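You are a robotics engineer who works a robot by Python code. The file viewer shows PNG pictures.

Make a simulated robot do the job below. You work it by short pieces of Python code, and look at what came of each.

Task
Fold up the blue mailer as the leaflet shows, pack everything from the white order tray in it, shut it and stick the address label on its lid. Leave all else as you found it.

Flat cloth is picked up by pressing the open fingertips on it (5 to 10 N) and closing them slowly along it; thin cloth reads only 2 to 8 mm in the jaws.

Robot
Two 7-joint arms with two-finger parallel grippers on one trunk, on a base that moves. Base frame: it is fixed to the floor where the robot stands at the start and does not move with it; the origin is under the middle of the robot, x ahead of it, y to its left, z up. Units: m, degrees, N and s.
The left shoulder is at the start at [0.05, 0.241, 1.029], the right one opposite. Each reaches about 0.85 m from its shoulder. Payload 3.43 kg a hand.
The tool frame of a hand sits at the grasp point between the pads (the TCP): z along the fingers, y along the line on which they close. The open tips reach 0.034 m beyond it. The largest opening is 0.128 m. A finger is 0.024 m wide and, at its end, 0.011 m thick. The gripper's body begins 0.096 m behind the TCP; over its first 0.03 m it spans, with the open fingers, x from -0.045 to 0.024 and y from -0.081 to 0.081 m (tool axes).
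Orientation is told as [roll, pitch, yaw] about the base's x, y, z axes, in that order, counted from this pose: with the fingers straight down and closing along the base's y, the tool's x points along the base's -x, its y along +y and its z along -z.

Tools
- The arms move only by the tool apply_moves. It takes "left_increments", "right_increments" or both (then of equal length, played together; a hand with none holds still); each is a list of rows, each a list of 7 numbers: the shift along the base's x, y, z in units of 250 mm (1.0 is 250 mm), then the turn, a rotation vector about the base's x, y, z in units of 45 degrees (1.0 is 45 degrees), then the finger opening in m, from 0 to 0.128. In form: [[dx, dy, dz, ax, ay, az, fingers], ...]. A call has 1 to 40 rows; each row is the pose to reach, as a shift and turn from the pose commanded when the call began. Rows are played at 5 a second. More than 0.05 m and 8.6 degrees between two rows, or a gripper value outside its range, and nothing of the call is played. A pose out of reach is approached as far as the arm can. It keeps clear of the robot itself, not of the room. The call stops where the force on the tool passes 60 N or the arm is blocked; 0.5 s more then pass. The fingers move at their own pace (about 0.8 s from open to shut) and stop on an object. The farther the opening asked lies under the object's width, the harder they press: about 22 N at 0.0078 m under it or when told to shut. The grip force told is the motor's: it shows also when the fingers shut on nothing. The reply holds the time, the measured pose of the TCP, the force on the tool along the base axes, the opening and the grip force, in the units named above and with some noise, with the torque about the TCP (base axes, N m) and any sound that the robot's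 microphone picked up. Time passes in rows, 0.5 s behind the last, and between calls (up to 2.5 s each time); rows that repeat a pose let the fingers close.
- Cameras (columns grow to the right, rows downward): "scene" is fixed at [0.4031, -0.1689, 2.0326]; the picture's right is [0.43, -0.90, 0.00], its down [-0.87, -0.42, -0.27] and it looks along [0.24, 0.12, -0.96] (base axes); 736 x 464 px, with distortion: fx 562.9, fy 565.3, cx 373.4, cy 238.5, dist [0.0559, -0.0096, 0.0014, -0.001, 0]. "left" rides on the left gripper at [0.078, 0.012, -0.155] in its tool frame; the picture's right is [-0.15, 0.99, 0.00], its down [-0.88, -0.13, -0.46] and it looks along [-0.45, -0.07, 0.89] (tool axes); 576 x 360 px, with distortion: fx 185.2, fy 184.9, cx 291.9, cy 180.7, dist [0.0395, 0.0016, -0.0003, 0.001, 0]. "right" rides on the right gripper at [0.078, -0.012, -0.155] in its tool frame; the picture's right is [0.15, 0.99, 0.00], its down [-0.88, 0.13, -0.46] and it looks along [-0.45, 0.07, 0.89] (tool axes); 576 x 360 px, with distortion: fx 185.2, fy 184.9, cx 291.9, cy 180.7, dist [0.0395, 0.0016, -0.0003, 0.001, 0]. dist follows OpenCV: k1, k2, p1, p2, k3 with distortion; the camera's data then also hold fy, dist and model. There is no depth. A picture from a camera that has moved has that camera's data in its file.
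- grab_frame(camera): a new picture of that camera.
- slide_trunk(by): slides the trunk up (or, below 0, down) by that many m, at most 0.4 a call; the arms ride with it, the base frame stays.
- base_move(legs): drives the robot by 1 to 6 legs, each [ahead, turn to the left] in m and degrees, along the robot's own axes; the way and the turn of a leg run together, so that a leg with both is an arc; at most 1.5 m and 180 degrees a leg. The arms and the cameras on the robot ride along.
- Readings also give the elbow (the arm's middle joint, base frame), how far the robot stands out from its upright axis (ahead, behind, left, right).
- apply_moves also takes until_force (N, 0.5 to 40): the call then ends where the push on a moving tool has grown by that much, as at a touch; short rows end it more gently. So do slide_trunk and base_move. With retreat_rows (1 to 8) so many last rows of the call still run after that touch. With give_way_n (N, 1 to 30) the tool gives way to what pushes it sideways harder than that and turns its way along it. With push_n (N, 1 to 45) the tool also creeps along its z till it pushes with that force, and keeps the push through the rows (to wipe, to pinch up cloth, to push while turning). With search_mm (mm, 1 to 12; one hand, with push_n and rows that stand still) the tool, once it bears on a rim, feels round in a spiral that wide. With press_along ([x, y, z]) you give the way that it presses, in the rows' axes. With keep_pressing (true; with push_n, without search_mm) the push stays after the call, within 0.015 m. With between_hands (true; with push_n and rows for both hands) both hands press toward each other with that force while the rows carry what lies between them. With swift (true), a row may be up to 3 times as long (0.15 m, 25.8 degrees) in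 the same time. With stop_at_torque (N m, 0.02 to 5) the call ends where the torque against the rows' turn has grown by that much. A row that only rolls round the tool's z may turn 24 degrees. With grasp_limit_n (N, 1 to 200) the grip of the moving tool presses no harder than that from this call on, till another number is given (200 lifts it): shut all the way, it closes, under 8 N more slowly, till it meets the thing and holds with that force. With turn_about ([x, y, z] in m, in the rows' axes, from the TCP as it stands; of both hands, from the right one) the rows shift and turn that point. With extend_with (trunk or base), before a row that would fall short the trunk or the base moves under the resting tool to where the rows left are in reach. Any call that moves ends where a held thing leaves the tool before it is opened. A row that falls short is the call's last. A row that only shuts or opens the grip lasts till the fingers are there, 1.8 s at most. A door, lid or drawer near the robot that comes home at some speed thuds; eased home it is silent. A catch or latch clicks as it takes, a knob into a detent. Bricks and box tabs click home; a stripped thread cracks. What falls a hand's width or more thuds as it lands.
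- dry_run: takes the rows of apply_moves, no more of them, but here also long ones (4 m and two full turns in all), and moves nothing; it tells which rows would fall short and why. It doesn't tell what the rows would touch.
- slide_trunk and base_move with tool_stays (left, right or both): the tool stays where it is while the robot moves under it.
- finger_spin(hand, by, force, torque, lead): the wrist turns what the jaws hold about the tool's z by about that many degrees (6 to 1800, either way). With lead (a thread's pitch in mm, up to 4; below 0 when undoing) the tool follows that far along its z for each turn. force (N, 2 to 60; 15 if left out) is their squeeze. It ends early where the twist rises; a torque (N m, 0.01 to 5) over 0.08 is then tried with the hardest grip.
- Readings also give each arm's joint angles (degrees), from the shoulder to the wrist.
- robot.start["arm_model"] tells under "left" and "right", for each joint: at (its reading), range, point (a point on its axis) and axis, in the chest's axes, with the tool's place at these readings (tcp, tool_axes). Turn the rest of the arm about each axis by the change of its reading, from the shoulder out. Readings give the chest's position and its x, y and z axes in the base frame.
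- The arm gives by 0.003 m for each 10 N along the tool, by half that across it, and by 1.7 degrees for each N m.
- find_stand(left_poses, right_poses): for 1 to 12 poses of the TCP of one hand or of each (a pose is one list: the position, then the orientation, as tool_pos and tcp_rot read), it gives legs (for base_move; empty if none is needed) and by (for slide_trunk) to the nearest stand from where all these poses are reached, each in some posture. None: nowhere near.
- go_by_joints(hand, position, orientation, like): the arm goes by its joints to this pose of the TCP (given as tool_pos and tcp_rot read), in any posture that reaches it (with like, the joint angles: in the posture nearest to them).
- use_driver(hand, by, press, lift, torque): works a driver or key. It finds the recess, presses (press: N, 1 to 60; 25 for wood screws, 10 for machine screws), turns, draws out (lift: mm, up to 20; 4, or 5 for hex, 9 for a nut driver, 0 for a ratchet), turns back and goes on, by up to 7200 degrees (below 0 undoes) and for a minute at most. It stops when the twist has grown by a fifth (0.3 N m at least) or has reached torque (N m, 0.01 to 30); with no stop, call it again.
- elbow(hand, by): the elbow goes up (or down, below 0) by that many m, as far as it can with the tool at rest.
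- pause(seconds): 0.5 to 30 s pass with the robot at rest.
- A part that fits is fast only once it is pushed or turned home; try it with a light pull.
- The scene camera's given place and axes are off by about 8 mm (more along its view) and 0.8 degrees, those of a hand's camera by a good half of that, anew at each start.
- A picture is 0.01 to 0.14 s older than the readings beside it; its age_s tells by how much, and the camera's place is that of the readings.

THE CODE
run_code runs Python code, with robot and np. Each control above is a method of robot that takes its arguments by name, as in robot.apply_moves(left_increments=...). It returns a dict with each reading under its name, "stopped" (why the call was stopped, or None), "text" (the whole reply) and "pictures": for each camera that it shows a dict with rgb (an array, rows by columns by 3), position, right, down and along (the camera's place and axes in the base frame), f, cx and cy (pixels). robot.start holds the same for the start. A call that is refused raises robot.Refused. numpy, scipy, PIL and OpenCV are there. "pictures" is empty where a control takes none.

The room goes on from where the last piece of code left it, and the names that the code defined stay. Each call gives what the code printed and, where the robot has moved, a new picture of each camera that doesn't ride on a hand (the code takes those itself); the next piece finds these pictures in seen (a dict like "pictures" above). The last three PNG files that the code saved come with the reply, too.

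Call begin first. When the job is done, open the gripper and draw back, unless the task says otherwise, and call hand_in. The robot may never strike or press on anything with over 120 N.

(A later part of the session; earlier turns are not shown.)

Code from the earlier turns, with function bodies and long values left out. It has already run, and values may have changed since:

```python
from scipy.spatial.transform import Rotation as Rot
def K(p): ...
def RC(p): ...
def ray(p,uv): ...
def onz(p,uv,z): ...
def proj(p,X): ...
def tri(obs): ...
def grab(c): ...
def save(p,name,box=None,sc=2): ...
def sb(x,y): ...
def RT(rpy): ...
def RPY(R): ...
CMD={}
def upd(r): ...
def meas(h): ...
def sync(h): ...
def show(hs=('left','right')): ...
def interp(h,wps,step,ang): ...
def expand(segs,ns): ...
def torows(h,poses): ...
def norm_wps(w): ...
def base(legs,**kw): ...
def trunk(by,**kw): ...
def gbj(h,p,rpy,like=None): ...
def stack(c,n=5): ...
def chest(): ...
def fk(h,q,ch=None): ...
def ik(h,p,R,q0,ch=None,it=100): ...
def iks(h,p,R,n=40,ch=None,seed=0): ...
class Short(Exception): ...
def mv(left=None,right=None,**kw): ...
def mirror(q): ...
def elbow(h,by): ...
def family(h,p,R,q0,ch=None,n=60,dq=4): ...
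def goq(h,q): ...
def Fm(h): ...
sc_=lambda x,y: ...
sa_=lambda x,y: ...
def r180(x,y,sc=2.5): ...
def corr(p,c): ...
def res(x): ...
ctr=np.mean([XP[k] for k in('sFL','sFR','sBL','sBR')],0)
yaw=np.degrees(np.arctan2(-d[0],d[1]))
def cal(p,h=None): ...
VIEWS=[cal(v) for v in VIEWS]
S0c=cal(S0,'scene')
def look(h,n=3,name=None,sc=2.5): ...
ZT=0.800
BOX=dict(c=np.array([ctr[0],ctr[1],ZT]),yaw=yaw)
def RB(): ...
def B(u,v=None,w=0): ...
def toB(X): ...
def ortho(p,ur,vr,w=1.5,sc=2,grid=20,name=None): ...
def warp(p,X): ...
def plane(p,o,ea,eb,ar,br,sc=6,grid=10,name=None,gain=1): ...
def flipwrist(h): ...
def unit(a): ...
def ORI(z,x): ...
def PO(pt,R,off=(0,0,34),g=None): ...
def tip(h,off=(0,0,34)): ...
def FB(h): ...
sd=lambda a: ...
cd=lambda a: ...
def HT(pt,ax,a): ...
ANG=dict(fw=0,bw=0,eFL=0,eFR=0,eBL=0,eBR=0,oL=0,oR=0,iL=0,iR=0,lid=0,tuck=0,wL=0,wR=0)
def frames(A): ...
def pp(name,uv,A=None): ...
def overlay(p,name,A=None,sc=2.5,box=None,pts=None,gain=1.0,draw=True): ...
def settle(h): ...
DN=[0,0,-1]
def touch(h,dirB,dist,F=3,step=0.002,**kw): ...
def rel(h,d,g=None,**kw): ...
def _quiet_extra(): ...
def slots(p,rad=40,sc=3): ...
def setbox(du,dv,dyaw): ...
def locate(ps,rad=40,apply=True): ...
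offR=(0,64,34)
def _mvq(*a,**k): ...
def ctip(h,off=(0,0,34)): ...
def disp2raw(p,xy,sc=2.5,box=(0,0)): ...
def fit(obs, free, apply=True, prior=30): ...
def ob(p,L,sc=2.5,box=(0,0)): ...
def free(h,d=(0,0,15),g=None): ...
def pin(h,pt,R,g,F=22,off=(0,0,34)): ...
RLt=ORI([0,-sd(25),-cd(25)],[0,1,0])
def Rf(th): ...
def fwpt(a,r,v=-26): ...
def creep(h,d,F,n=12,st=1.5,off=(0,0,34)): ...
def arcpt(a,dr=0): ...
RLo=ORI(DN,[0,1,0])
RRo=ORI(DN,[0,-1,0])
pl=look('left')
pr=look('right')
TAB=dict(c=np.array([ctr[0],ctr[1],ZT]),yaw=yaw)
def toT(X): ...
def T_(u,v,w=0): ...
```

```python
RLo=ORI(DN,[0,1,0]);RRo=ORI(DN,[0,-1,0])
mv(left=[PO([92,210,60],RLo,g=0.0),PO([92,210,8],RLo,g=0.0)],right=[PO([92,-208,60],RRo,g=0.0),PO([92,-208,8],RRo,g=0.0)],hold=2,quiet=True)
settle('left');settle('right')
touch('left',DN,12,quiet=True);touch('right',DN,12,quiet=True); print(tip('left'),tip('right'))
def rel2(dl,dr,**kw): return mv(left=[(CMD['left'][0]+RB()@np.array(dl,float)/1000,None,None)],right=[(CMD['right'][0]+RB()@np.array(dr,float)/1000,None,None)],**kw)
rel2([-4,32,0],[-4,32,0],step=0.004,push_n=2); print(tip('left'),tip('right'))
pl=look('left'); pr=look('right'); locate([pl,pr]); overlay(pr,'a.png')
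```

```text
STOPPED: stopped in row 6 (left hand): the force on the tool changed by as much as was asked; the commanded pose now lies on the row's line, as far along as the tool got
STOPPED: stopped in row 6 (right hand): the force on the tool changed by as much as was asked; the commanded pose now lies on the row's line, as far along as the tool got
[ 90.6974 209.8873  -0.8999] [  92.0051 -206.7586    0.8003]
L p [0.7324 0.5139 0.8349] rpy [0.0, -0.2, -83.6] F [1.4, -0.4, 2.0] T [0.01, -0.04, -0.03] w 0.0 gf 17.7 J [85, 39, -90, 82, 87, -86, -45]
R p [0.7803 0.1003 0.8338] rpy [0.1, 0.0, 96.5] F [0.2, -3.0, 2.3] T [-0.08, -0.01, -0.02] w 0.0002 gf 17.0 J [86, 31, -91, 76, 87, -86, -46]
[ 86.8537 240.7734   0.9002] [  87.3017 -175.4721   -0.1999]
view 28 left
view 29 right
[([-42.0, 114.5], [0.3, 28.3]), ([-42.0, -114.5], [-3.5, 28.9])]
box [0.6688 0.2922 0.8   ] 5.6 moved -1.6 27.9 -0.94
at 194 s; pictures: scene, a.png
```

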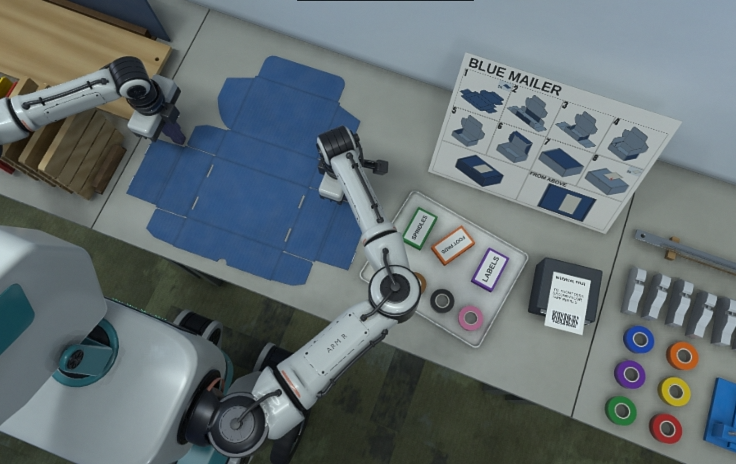

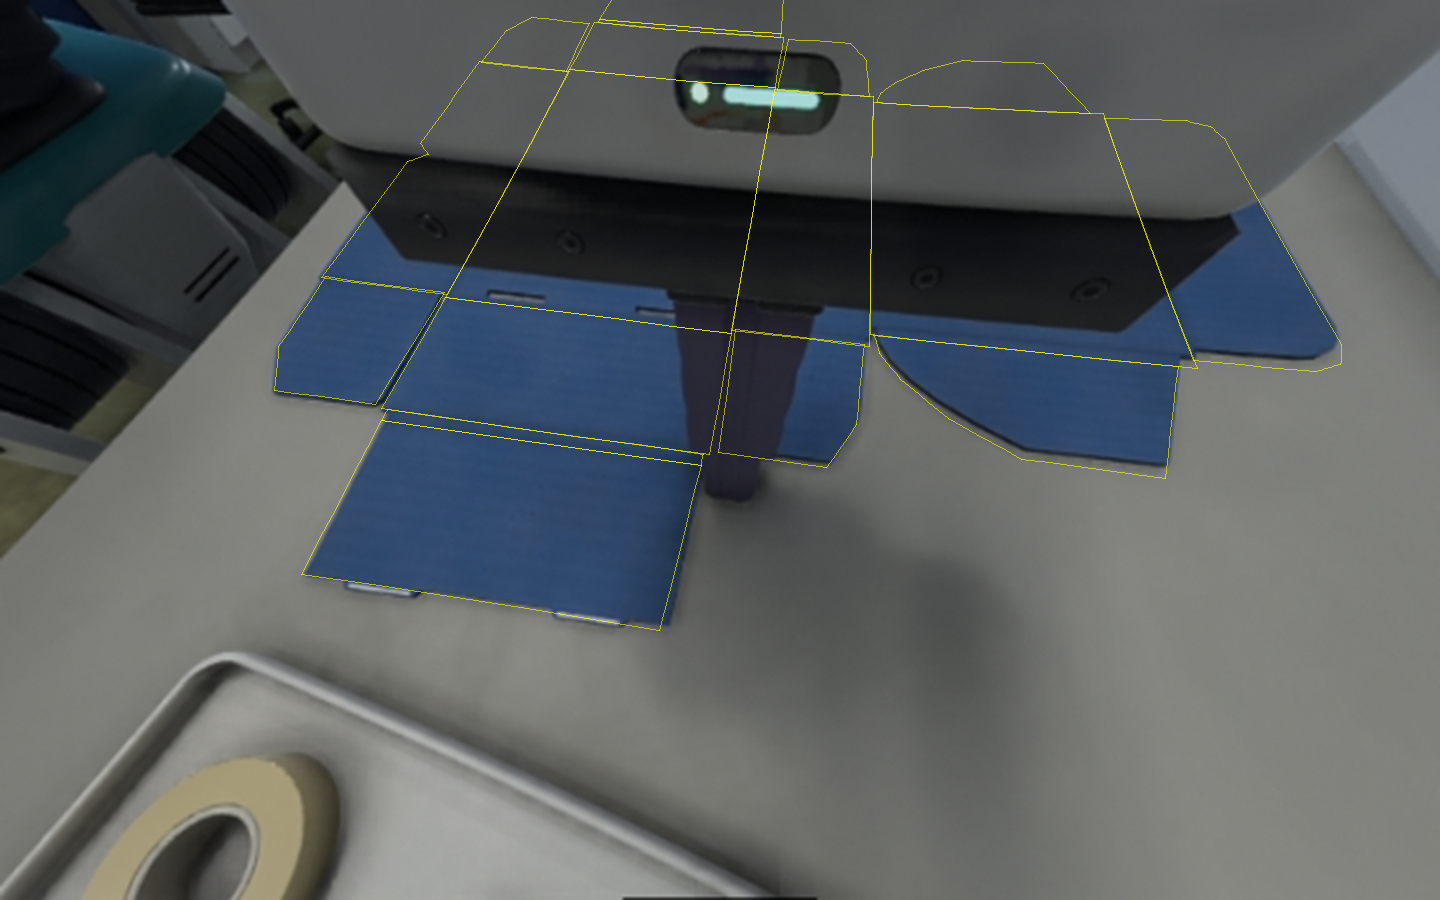

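```python
rel2([-71,0,0],[-72,0,0],step=0.005,push_n=2,quiet=True); print(tip('left'),tip('right'))
setbox(-71,0,0)
rel2([6,3,0],[6,-3,0],quiet=True)
rel2([0,0,60],[0,0,60],quiet=True)
base([[-0.09,0]])
mv(left=[PO([0,110,110],RLo,g=0.128)],right=[PO([0,-110,110],RRo,g=0.128)],hold=2,quiet=True)
pl=look('left'); pr=look('right'); locate([pl,pr]); overlay(pr,'a.png'); print(toT(BOX['c']),BOX['yaw']-TAB['yaw'])
```

```text
[ 13.3469 216.1625   0.2003] [  21.1109 -201.6105    0.0001]
box [0.5981 0.2853 0.8   ] 5.6 moved -71 0 0
None [0.132, 0.2341, 4.6] [0.551, 0.28, 0.523, 0.489]
view 30 left
view 31 right
[([-42.0, 114.5], [1.0, 0.8]), ([42.0, 114.5], [-0.3, 2.1]), ([-42.0, -114.5], [3.0, 0.8]), ([42.0, -114.5], [3.2, 2.2])]
box [0.5997 0.2869 0.8   ] 6.31 moved 1.7 1.5 0.71
[-120.3533   -0.5033    0.    ] 1.297094232237325
at 202 s; pictures: scene, a.png
```

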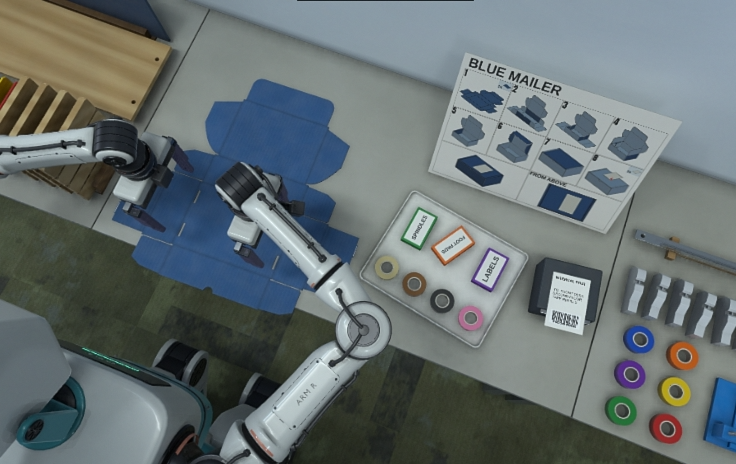

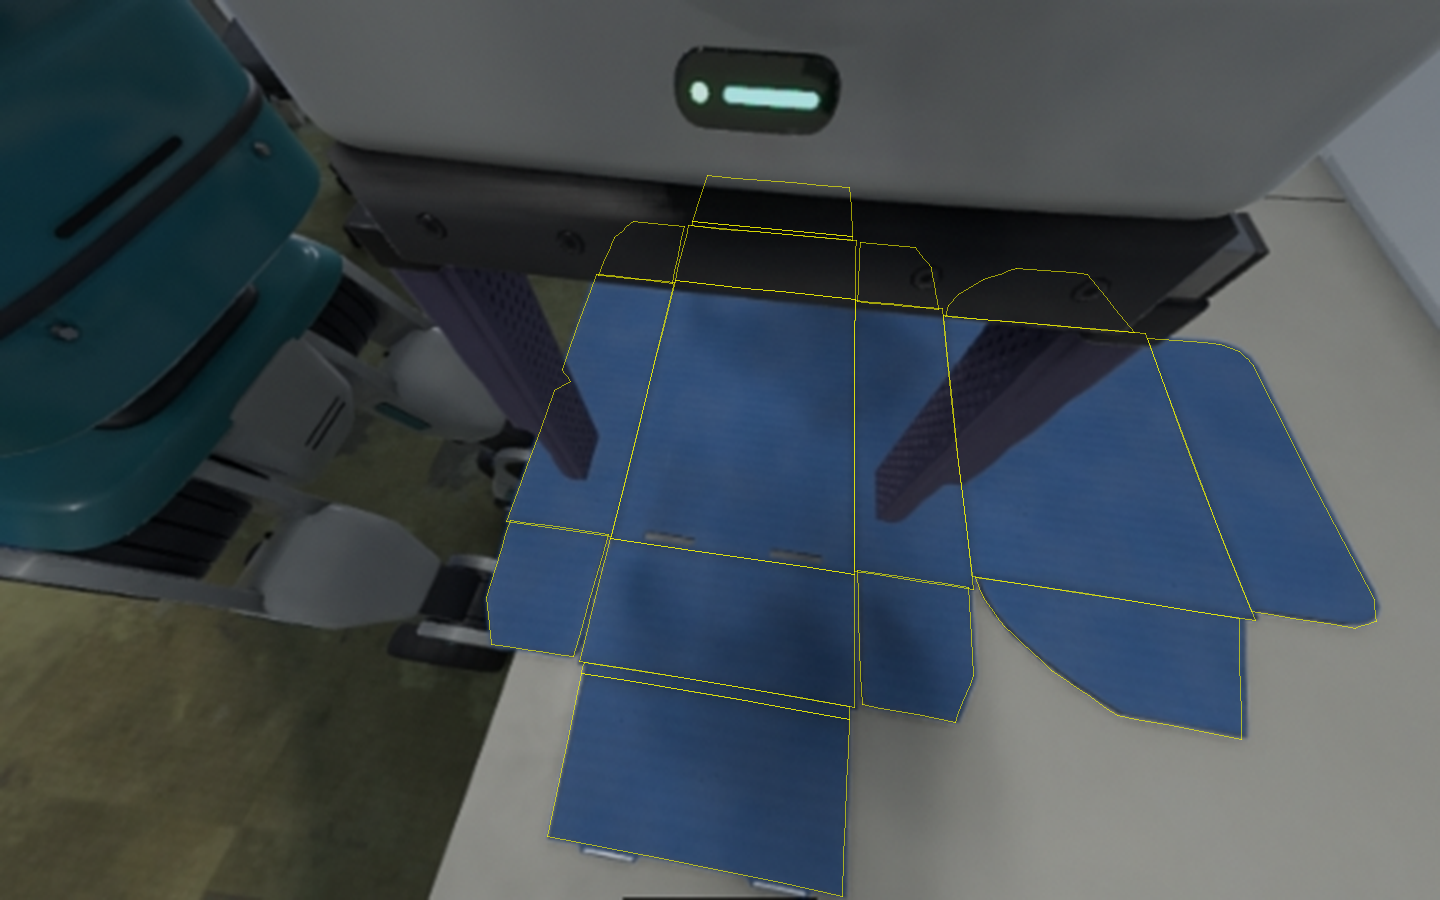

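```python
VF=-55; SS=24
def fwpose(a,th,s=SS,v=VF):
    if a<=90-th: return PO(fwpt(a,72,v),Rf(th),(0,64,34-s))
    return PO(fwpt(a,72-s,v)+np.array([-sd(a),0,-cd(a)]),Rf(th),offR)
th=38
pre=[PO([-175,VF,40],Rf(th),offR),PO([-165,VF,-26],Rf(th),offR),PO([-140,VF,-26],Rf(th),offR)]
path=[fwpose(a,th) for a in(0,15,30,45,60)]+[fwpose(a,t) for a,t in[(75,33),(90,28),(110,22),(130,15)]]
RLo=ORI(DN,[0,1,0])
mv(left=[PO([50,70,15],RLo)]*(len(pre)+len(path)),right=pre+path,dry=True)
```

```text
dry 19 every row is in reach
at 202 s; pictures: scene
```

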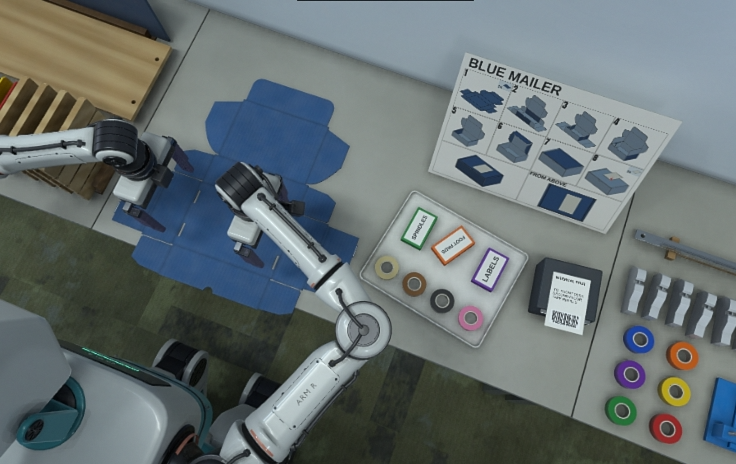

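```python
mv(right=pre[:1],quiet=True)
mv(left=[PO([50,70,20],RLo)],quiet=True); settle('left')
pin('left',(50,70),RLo,0.128,F=25)
settle('right'); mv(right=pre[1:],step=0.015,hold=3,quiet=True); print(FB('right'))
def crease(f,a,r): return (-f[0]*sd(a)-f[2]*cd(a))*r/1000
for a in(0,5,10,15,20,30,40,50):
    mv(right=[fwpose(a,th)],step=0.005,hold=4,quiet=True); f=FB('right'); print(a,tip('right',(0,64,34-SS)),f,round(crease(f,a,72),3))
p=look('right'); overlay(p,'a.png',dict(ANG,fw=50))
```

```text
STOPPED: stopped in row 8 (left hand): the force on the tool changed by as much as was asked; the commanded pose now lies on the row's line, as far along as the tool got
pin [50.6883 66.0959  2.8   ] [-2.7638  3.3943 21.26  ]
[0.   0.   0.06]
0 [-150.1134  -55.6238   -2.1822] [ 0.1192  0.0774 -0.01  ] 0.001
5 [-151.3443  -55.7583    6.4961] [-2.199   0.5852 -1.28  ] 0.106
10 [-150.4654  -55.6681   11.5724] [-3.2391 -1.7245 -1.4   ] 0.14
15 [-149.6034  -56.9707   17.0724] [-3.6974 -1.7744 -2.86  ] 0.268
20 [-149.3472  -57.7998   22.7278] [-4.8181 -1.9926 -2.52  ] 0.289
30 [-141.6572  -57.1499   36.5501] [-4.5689 -1.3763 -2.55  ] 0.323
40 [-135.6648  -56.9798   46.7279] [-5.0585 -2.7105 -1.3   ] 0.306
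50 [-125.2755  -56.1504   54.7296] [-4.0348  1.3616 -1.49  ] 0.291
view 32 right
at 229 s; pictures: scene, a.png
```

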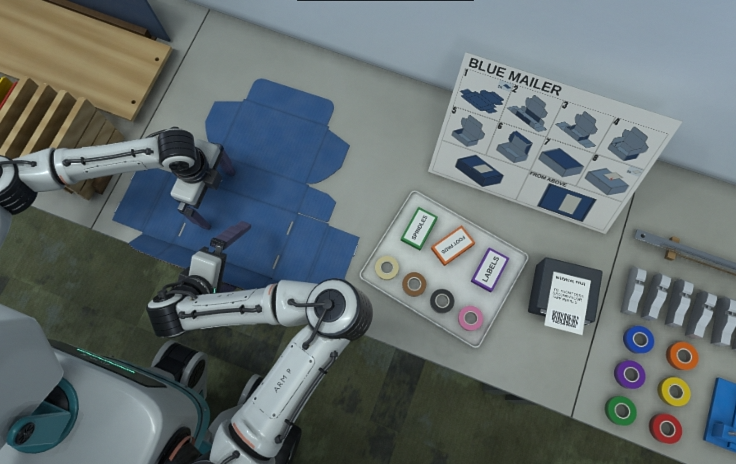

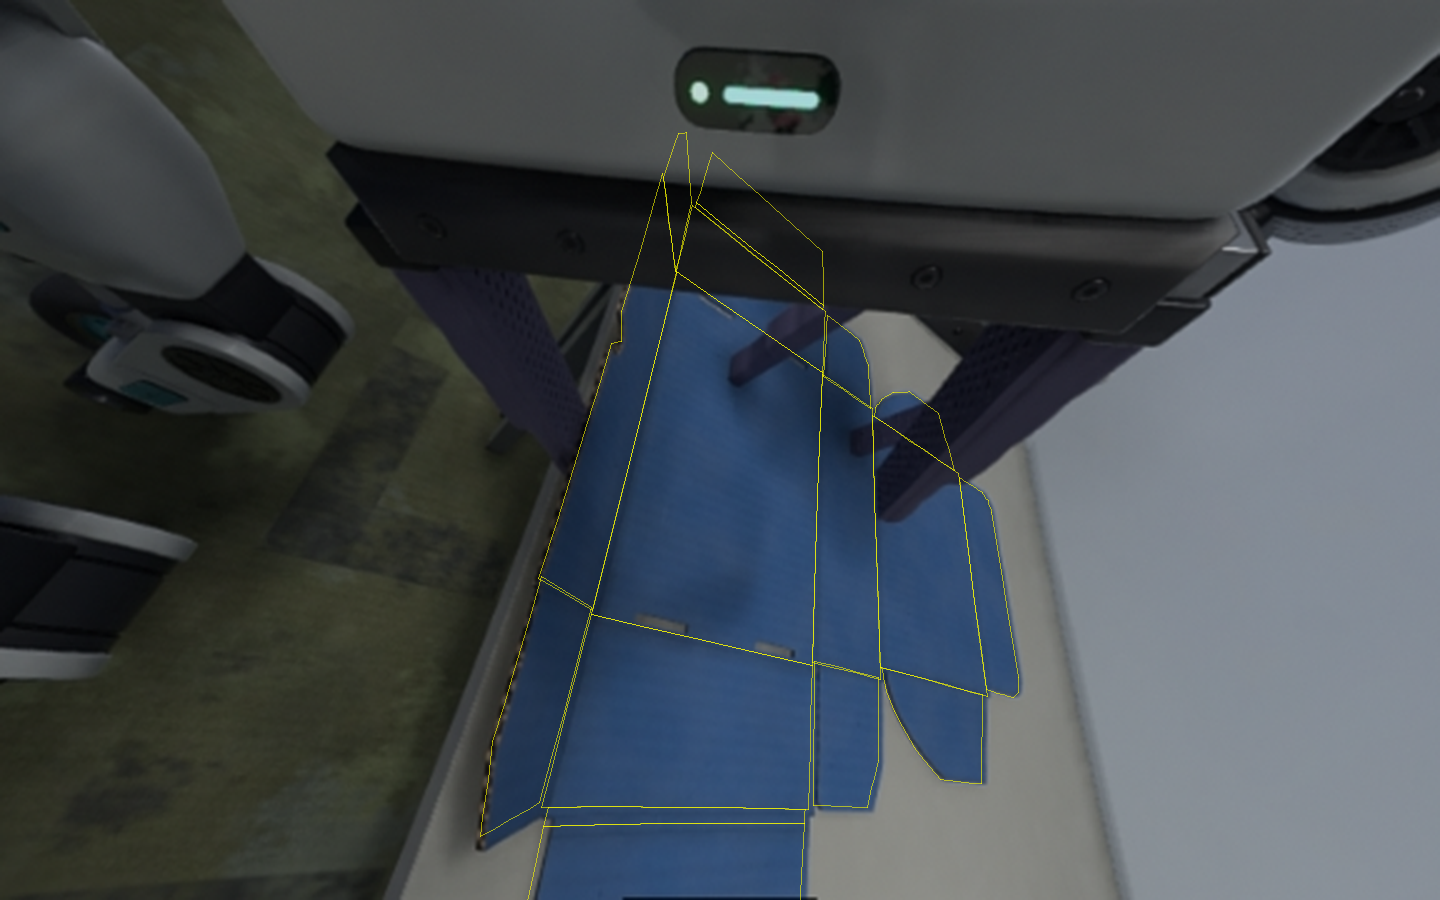

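```python
mv(right=[fwpose(a,t,s) for a,t,s in[(55,33,20),(60,28,16),(68,22,13),(76,20,12),(85,20,12),(95,20,12)]],step=0.006,hold=3,quiet=True)
f=FB('right'); print(tip('right',offR),f,crease(f,95,60))
pa=look('right')
for a in(88,80,72,64,56):
    mv(right=[fwpose(a,20,12) if a>70 else PO(fwpt(a,60,VF)+np.array([-sd(a),0,-cd(a)]),Rf(20),offR)],step=0.006,hold=3,quiet=True); f=FB('right'); print(a,f,round(crease(f,a,60),3))
pb=look('right'); locate([pb,look('left')])
overlay(pa,'a.png',dict(ANG,fw=95)); overlay(pb,'b.png',dict(ANG,fw=70))
```

```text
[-74.3937 -55.6366  60.7721] [-3.8713 -0.7994 -1.24  ] 0.2249092698753337
view 33 right
88 [-1.9265 -1.0446 -0.88  ] 0.117
80 [-1.5414 -0.3829 -0.99  ] 0.101
72 [-1.125  -0.5296 -0.04  ] 0.065
64 [-0.2088  0.2042 -0.49  ] 0.024
56 [ 0.01   -0.1822 -0.14  ] 0.004
view 34 right
view 35 left
[([-42.0, 114.5], [0.7, -2.5]), ([-42.0, -114.5], [3.1, -1.3]), ([42.0, -114.5], [2.4, -0.7]), ([-42.0, 114.5], [2.2, -0.8]), ([42.0, 114.5], [1.2, -0.2])]
box [0.6019 0.2861 0.8   ] 6.71 moved 2.1 -1.1 0.4
at 238 s; pictures: scene, a.png, b.png
```

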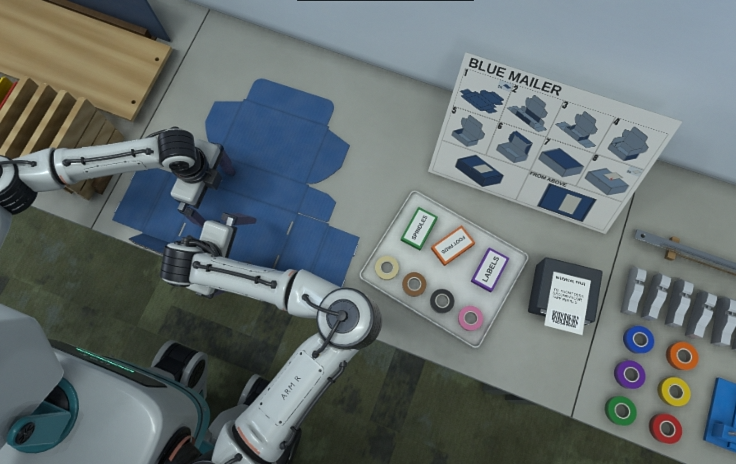

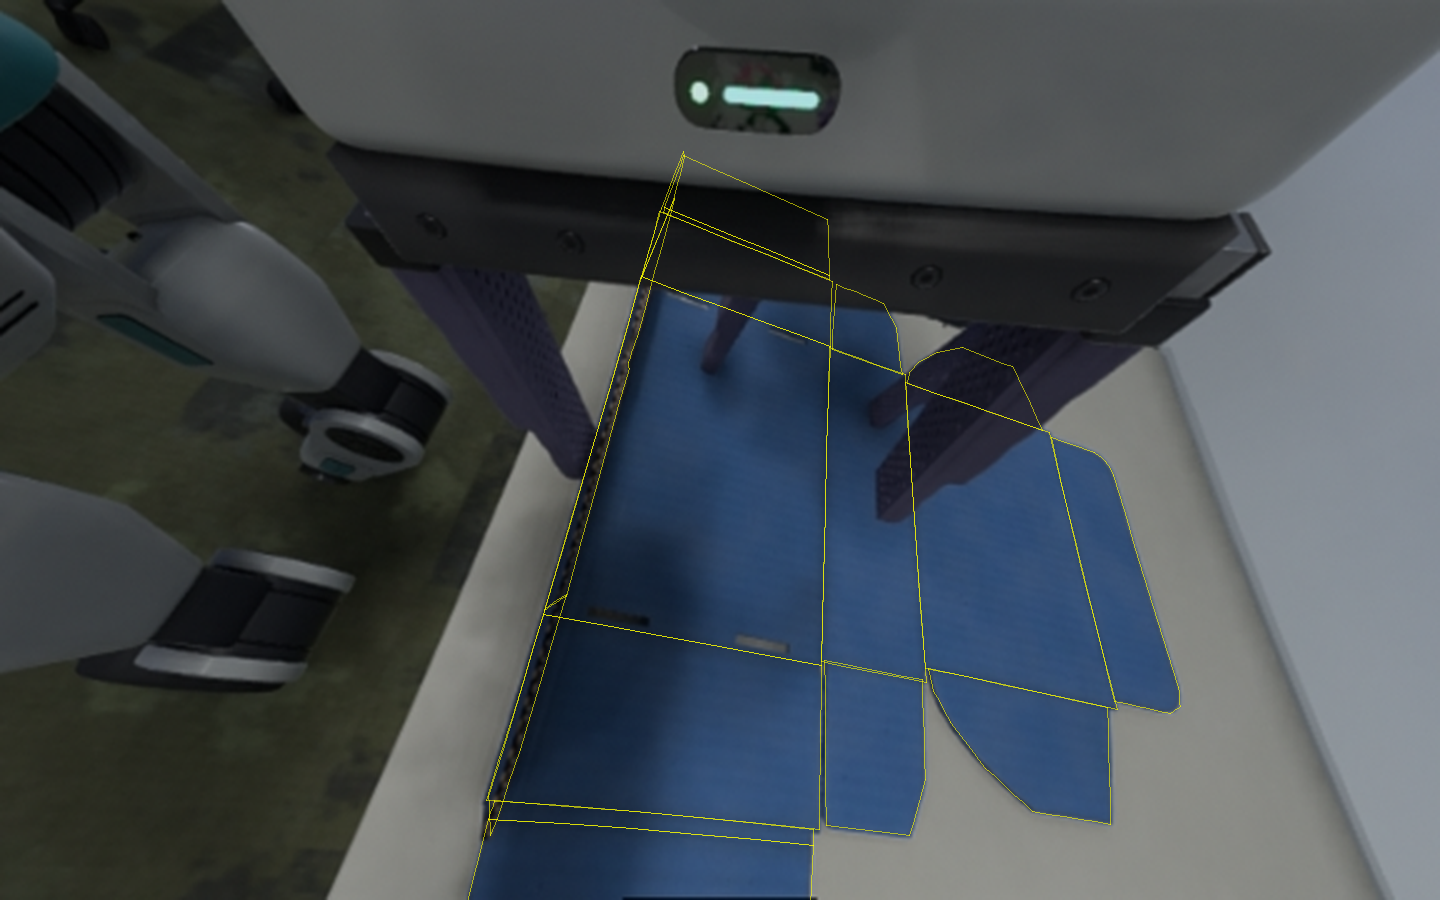

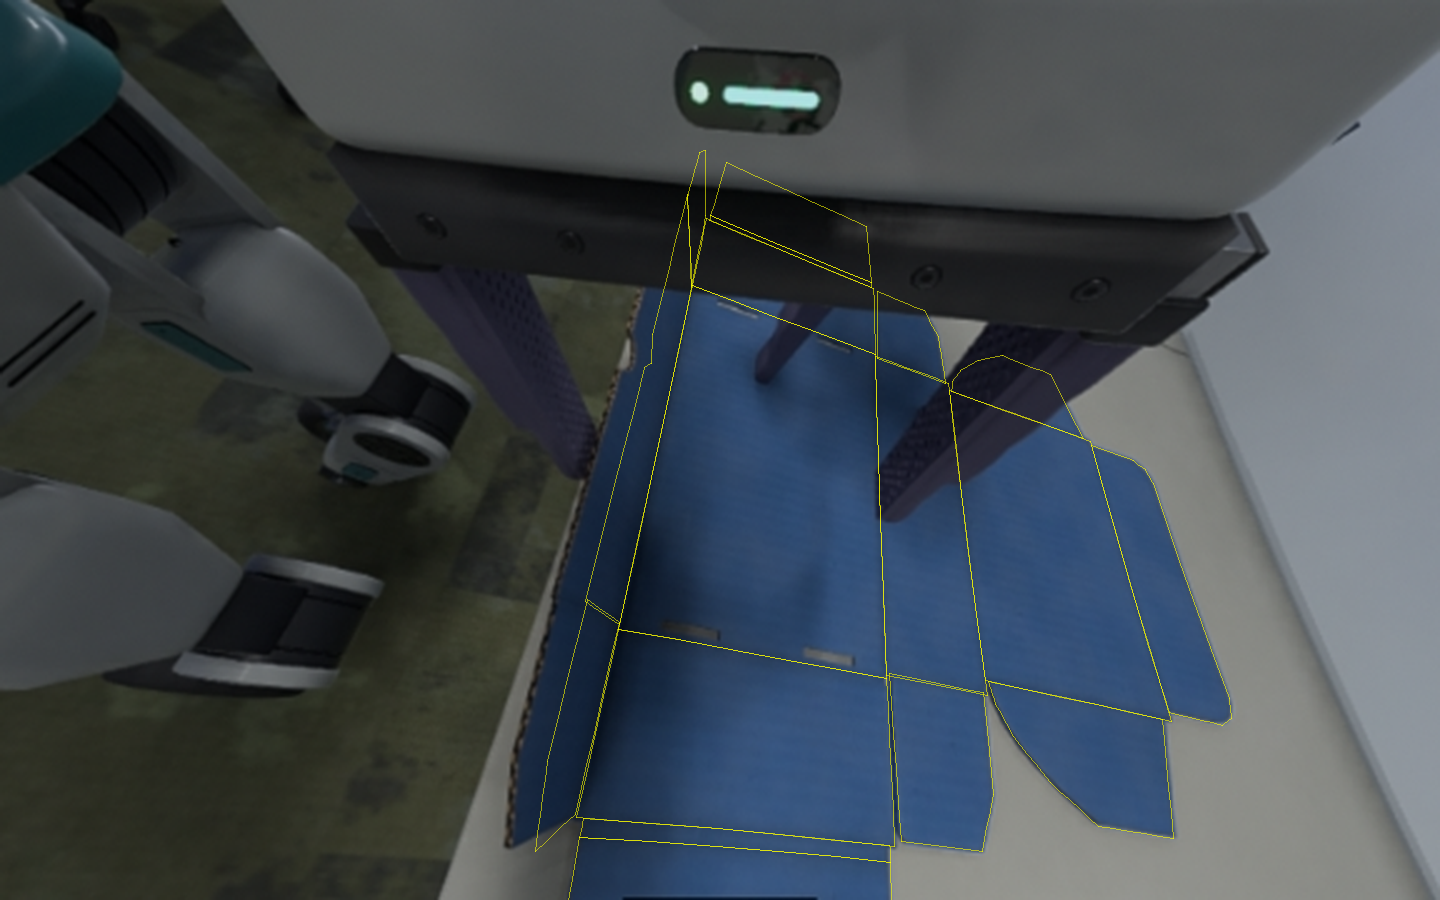

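```python
fit(ob(VIEWS[34],[('eFR',(-134,-192),(509,847)),('fw',(-152,-10),(619,371))]),['fw'])
free('left',(0,0,12)); RLo=ORI(DN,[0,1,0])
pin('left',(72,70),RLo,0.128,F=25)
def fwtip(a,th,r=60): return PO(fwpt(a,r,VF)+1.5*np.array([-sd(a),0,-cd(a)]),Rf(th),offR)
mv(right=[fwtip(a,20) for a in(60,70,80,90,100,110,120,130)],step=0.006,hold=3,quiet=True)
f=FB('right'); print(tip('right',offR),f,crease(f,130,60))
for i in range(3):
    LAST=robot.pause(seconds=2); f=FB('right'); print(f,crease(f,130,60))
pa=look('right')
for a in(120,110,100,90,80):
    mv(right=[fwtip(a,20)],step=0.006,hold=3,quiet=True); f=FB('right'); print(a,f,round(crease(f,a,60),3))
mv(right=[fwtip(60,20)],step=0.006,hold=3,quiet=True)
pb=look('right'); locate([pb,look('left')])
overlay(pa,'a.png',dict(ANG,fw=130)); overlay(pb,'b.png',dict(ANG,fw=90))
```

```text
{'fw': np.float64(60.4)} [0. 0. 0.] res [[0.2, 0.3], [-0.3, 2.4]]
!! off left 0.0125 0.2
STOPPED: stopped in row 7 (left hand): the force on the tool changed by as much as was asked; the commanded pose now lies on the row's line, as far along as the tool got
pin [72.329  70.4169  2.7   ] [-2.2739  2.2409 20.9   ]
[-43.6793 -55.203   50.7866] [-4.877  -0.0307  0.55  ] 0.24536968592848668
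[-4.3366 -0.1446  0.79  ] 0.22978765078056734
[-4.1806 -0.1025  0.39  ] 0.20719148936559814
[-3.9253 -0.0721  0.32  ] 0.19275769906002987
view 36 right
120 [-1.3828 -0.8846  0.25  ] 0.079
110 [-0.9698  0.3154 -0.01  ] 0.054
100 [-0.6321 -0.0666 -0.58  ] 0.031
90 [-0.0105 -0.0894 -0.04  ] 0.001
80 [-0.1057 -0.1285  0.26  ] 0.004
view 37 right
view 38 left
[([42.0, -114.5], [1.8, -0.1]), ([-42.0, 114.5], [0.0, -0.2]), ([42.0, 114.5], [-1.2, 0.1])]
box [0.6025 0.286  0.8   ] 7.25 moved 0.6 -0.2 0.54
at 262 s; pictures: scene, a.png, b.png
```

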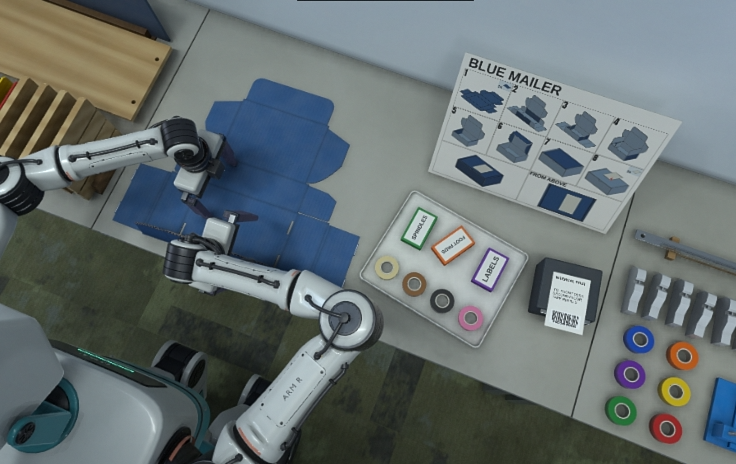

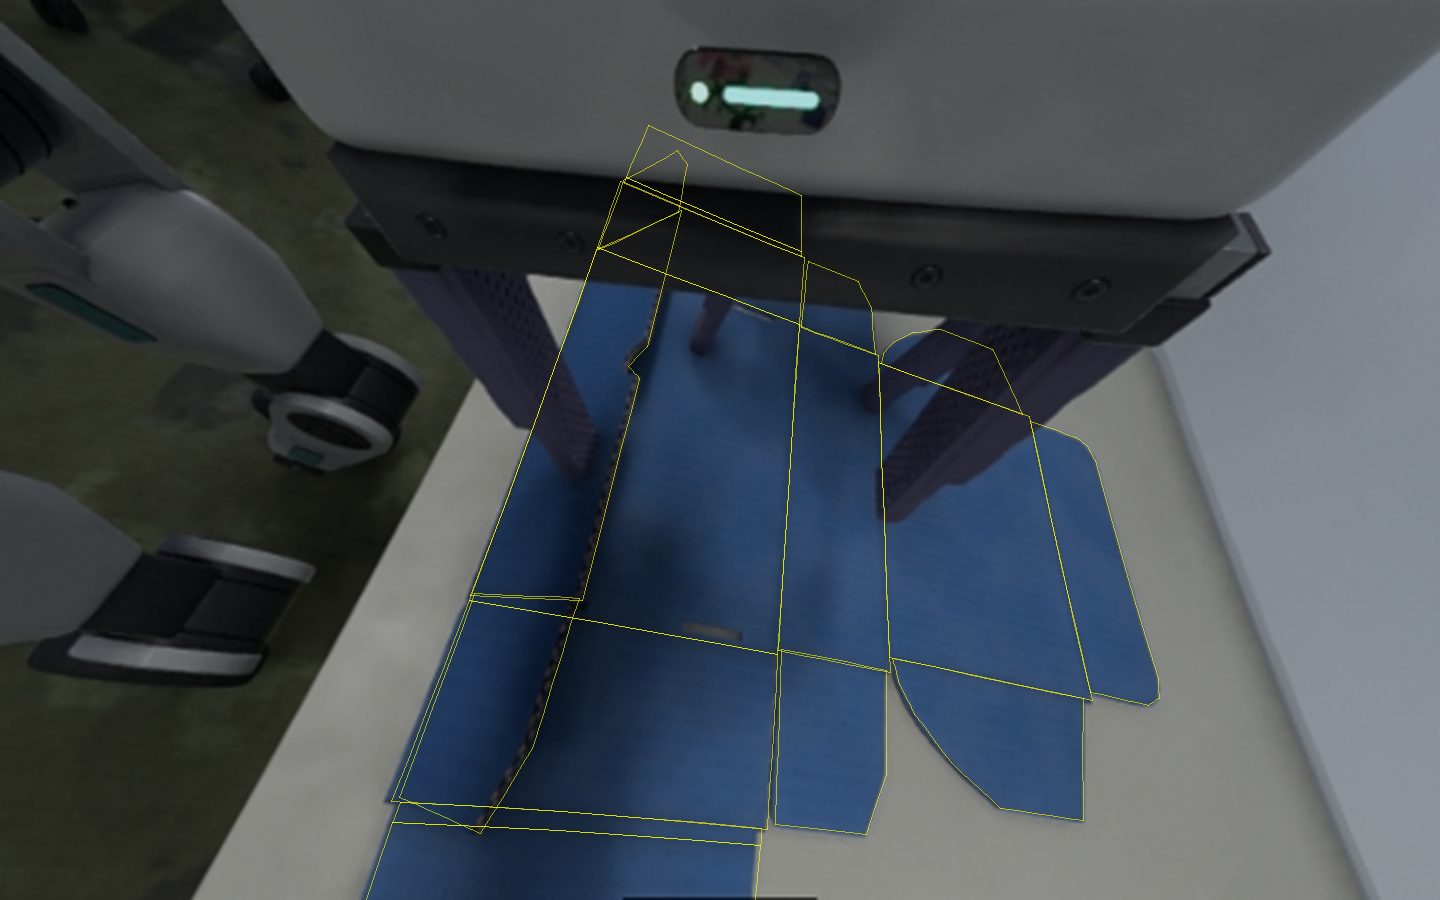

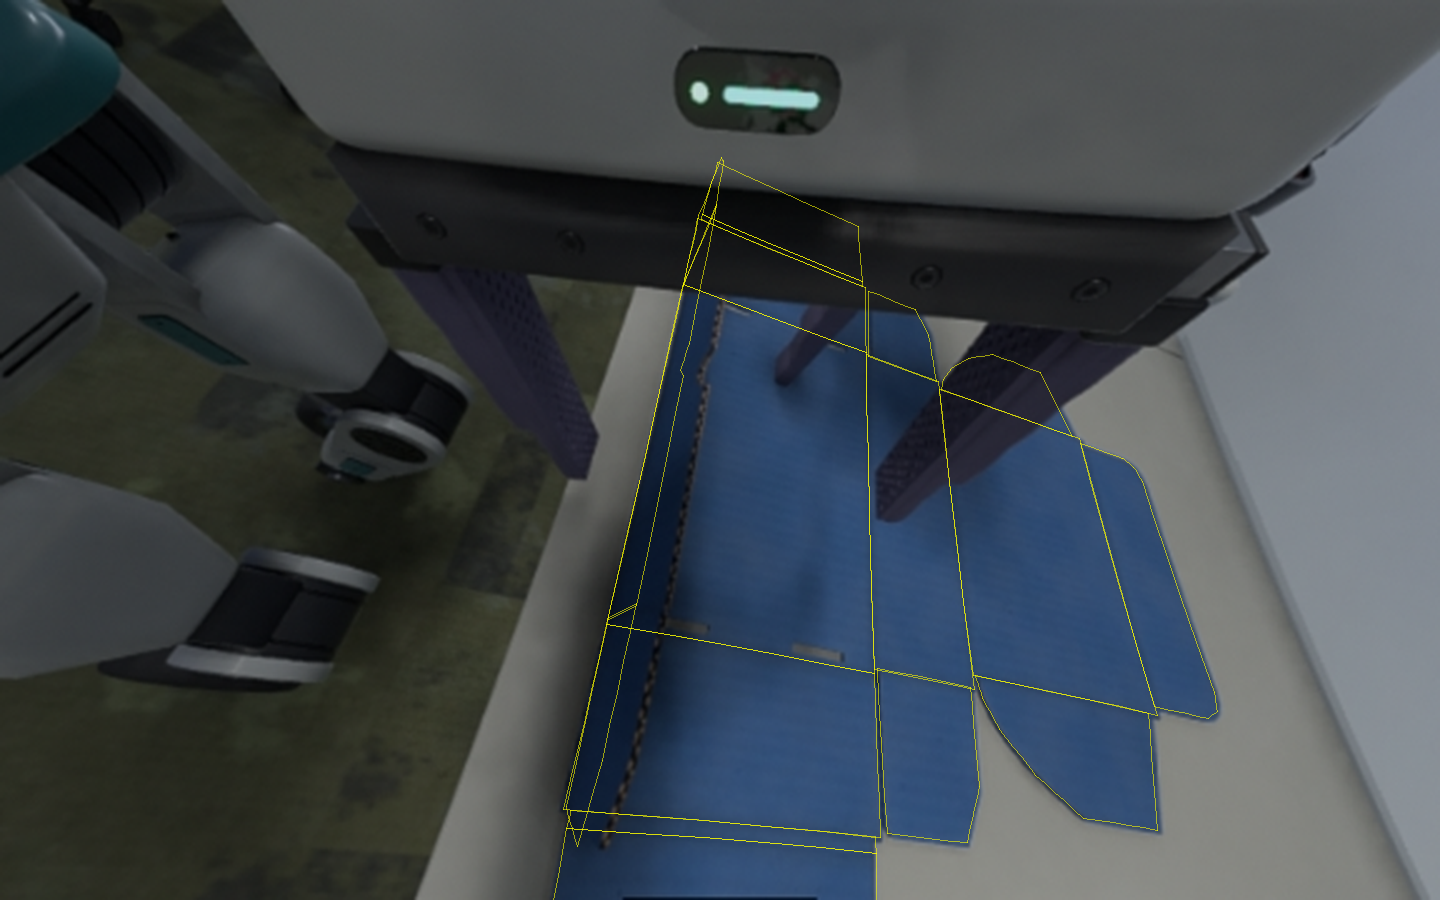

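```python
fit(ob(VIEWS[37],[('eFR',(-134,-192),(604,848)),('fw',(-152,-10),(706,383))]),['fw'])
free('left',(0,0,30)); RLo=ORI(DN,[0,1,0]);RRo=ORI(DN,[0,-1,0]); RN=ORI(DN,[-1,0,0])
mv(right=[PO([-115,VF,110],Rf(20),offR),PO([-20,-230,150],RN)],quiet=True)
mv(left=[PO([60,100,150],RLo),PO([0,230,190],RN)],hold=2,quiet=True)
pa=look('left',name='a.png')
mv(left=[PO([110,180,190],RN)],hold=2,quiet=True)
pb=look('left',name='b.png'); locate([pa,pb,look('right')])
```

```text
{'fw': np.float64(99.9)} [0. 0. 0.] res [[-0.0, 0.4], [0.2, -0.4]]
!! off left 0.0135 0.1
view 39 left
view 40 left
view 41 right
[([-42.0, 114.5], [1.2, 1.7]), ([42.0, 114.5], [0.2, 1.2]), ([-42.0, 114.5], [2.0, 1.4]), ([42.0, 114.5], [0.4, 0.8]), ([-42.0, -114.5], [2.2, 1.9]), ([42.0, -114.5], [-1.4, 1.2]), ([42.0, 114.5], [-0.4, -0.9])]
box [0.6028 0.2871 0.8   ] 7.07 moved 0.4 1.1 -0.17
at 274 s; pictures: scene, a.png, b.png
```

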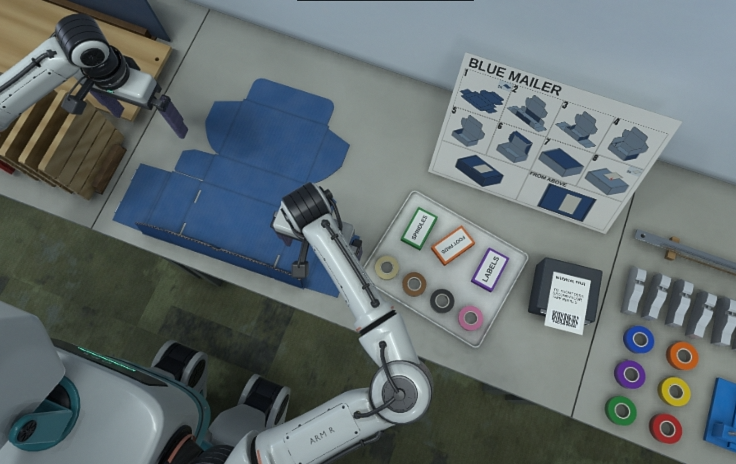

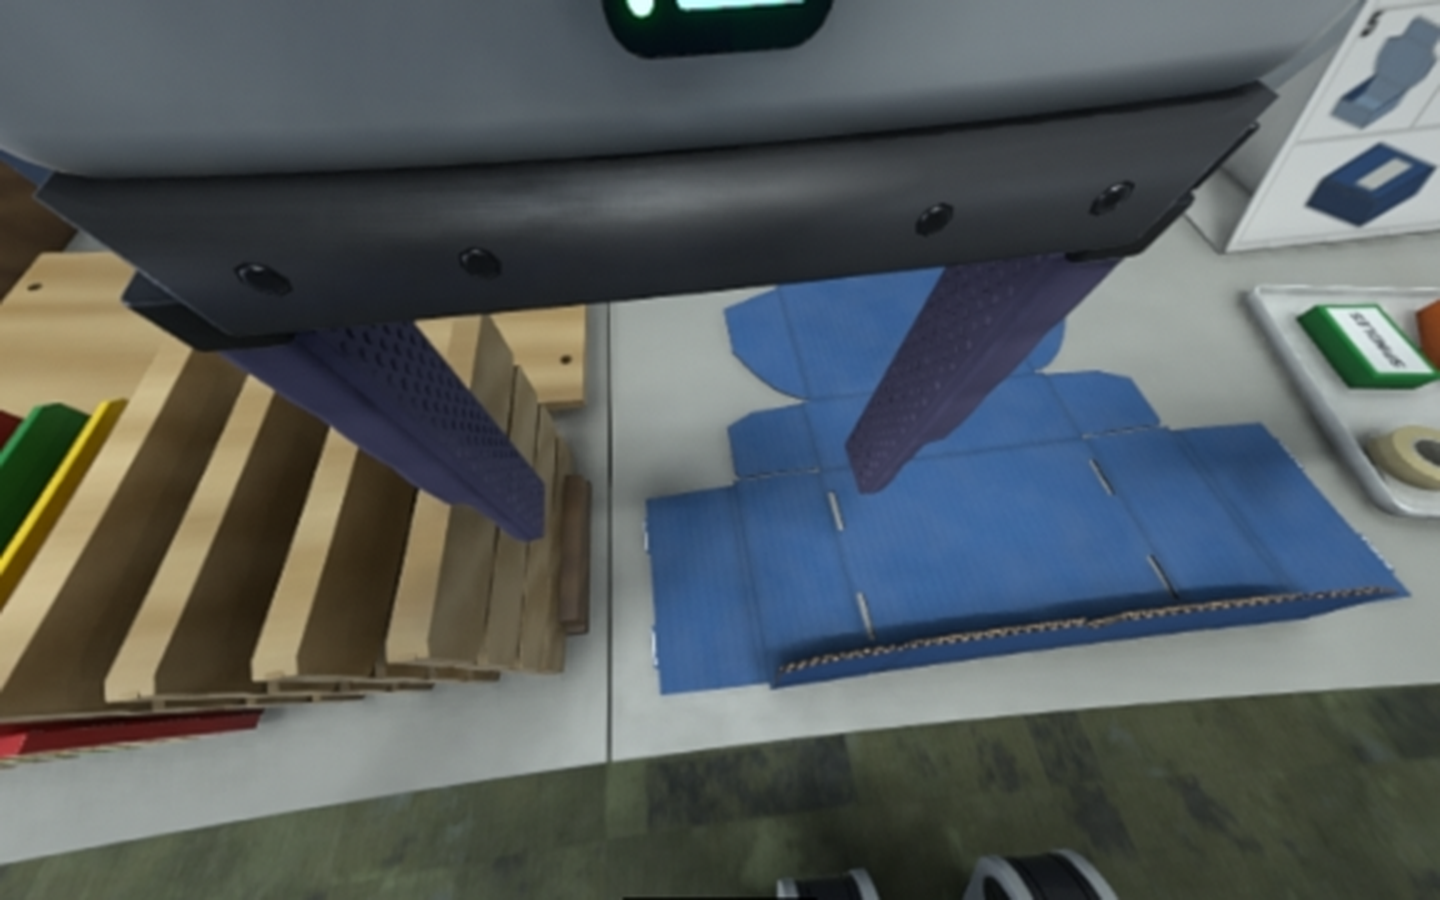

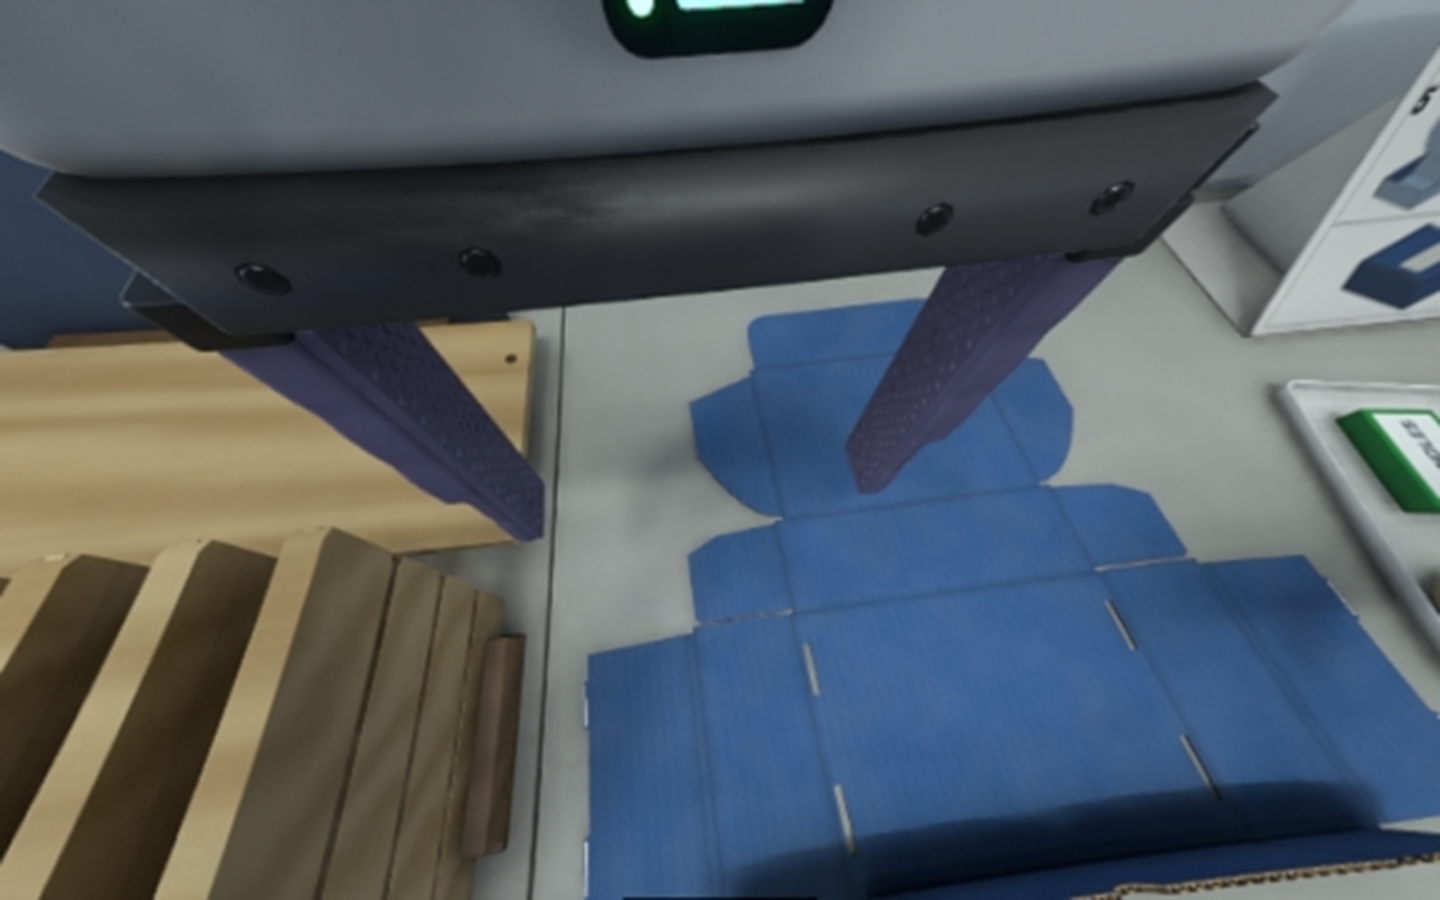

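```python
def tv(*a): 
    X,e=tri([(VIEWS[i],disp2raw(VIEWS[i],xy)) for i,xy in a]); return X,e
for nm,a in dict(top_back=[(39,(487,315)),(40,(331,528)),(3,(379,459))],top_front=[(39,(428,655)),(3,(409,697))],brown=[(39,(591,478)),(40,(525,635))],brownf=[(39,(587,632)),(40,(506,851))],board=[(39,(566,359)),(3,(515,442))],board2=[(40,(511,358)),(3,(518,358))]).items():
    X,e=tv(*a); print(nm,toT(X).round(),toB(X).round(),e)
```

```text
top_back [-17. 343. 191.] [113. 340. 191.] [array([12.1,  2.1]), array([18.5, -6.4]), array([-17.7,   2.6])]
top_front [-184.  306.  234.] [-56. 309. 234.] [array([-1.1, -0.1]), array([ 0.6, -0. ])]
brown [-36. 315.  16.] [ 92. 312.  16.] [array([-0.5, -0.2]), array([0.6, 0.2])]
brownf [-154.  319.    3.] [-25. 321.   3.] [array([-0.3, -0.1]), array([0.4, 0.1])]
board [ 74. 335.  37.] [204. 328.  37.] [array([0.3, 0.1]), array([-0.2, -0.1])]
board2 [199. 338.  32.] [328. 327.  32.] [array([0.1, 0.2]), array([-0.1, -0.1])]
at 274 s; pictures: none, as the robot has not moved
```

```python
X,e=tv((39,(487,315)),(40,(331,528))); print(toT(X).round(),e,proj(S0c,X))
X2,e=tv((39,(428,655)),(3,(409,697))); print(proj(S0c,X2))
save(S0c,'a.png',box=(0,40,160,220),sc=6)
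```

```text
[ -8. 336. 180.] [array([1.1, 0.7]), array([-1.7, -0.6])] [86.7461 98.5722]
[ 40.0618 167.6283]
at 274 s; pictures: a.png
```

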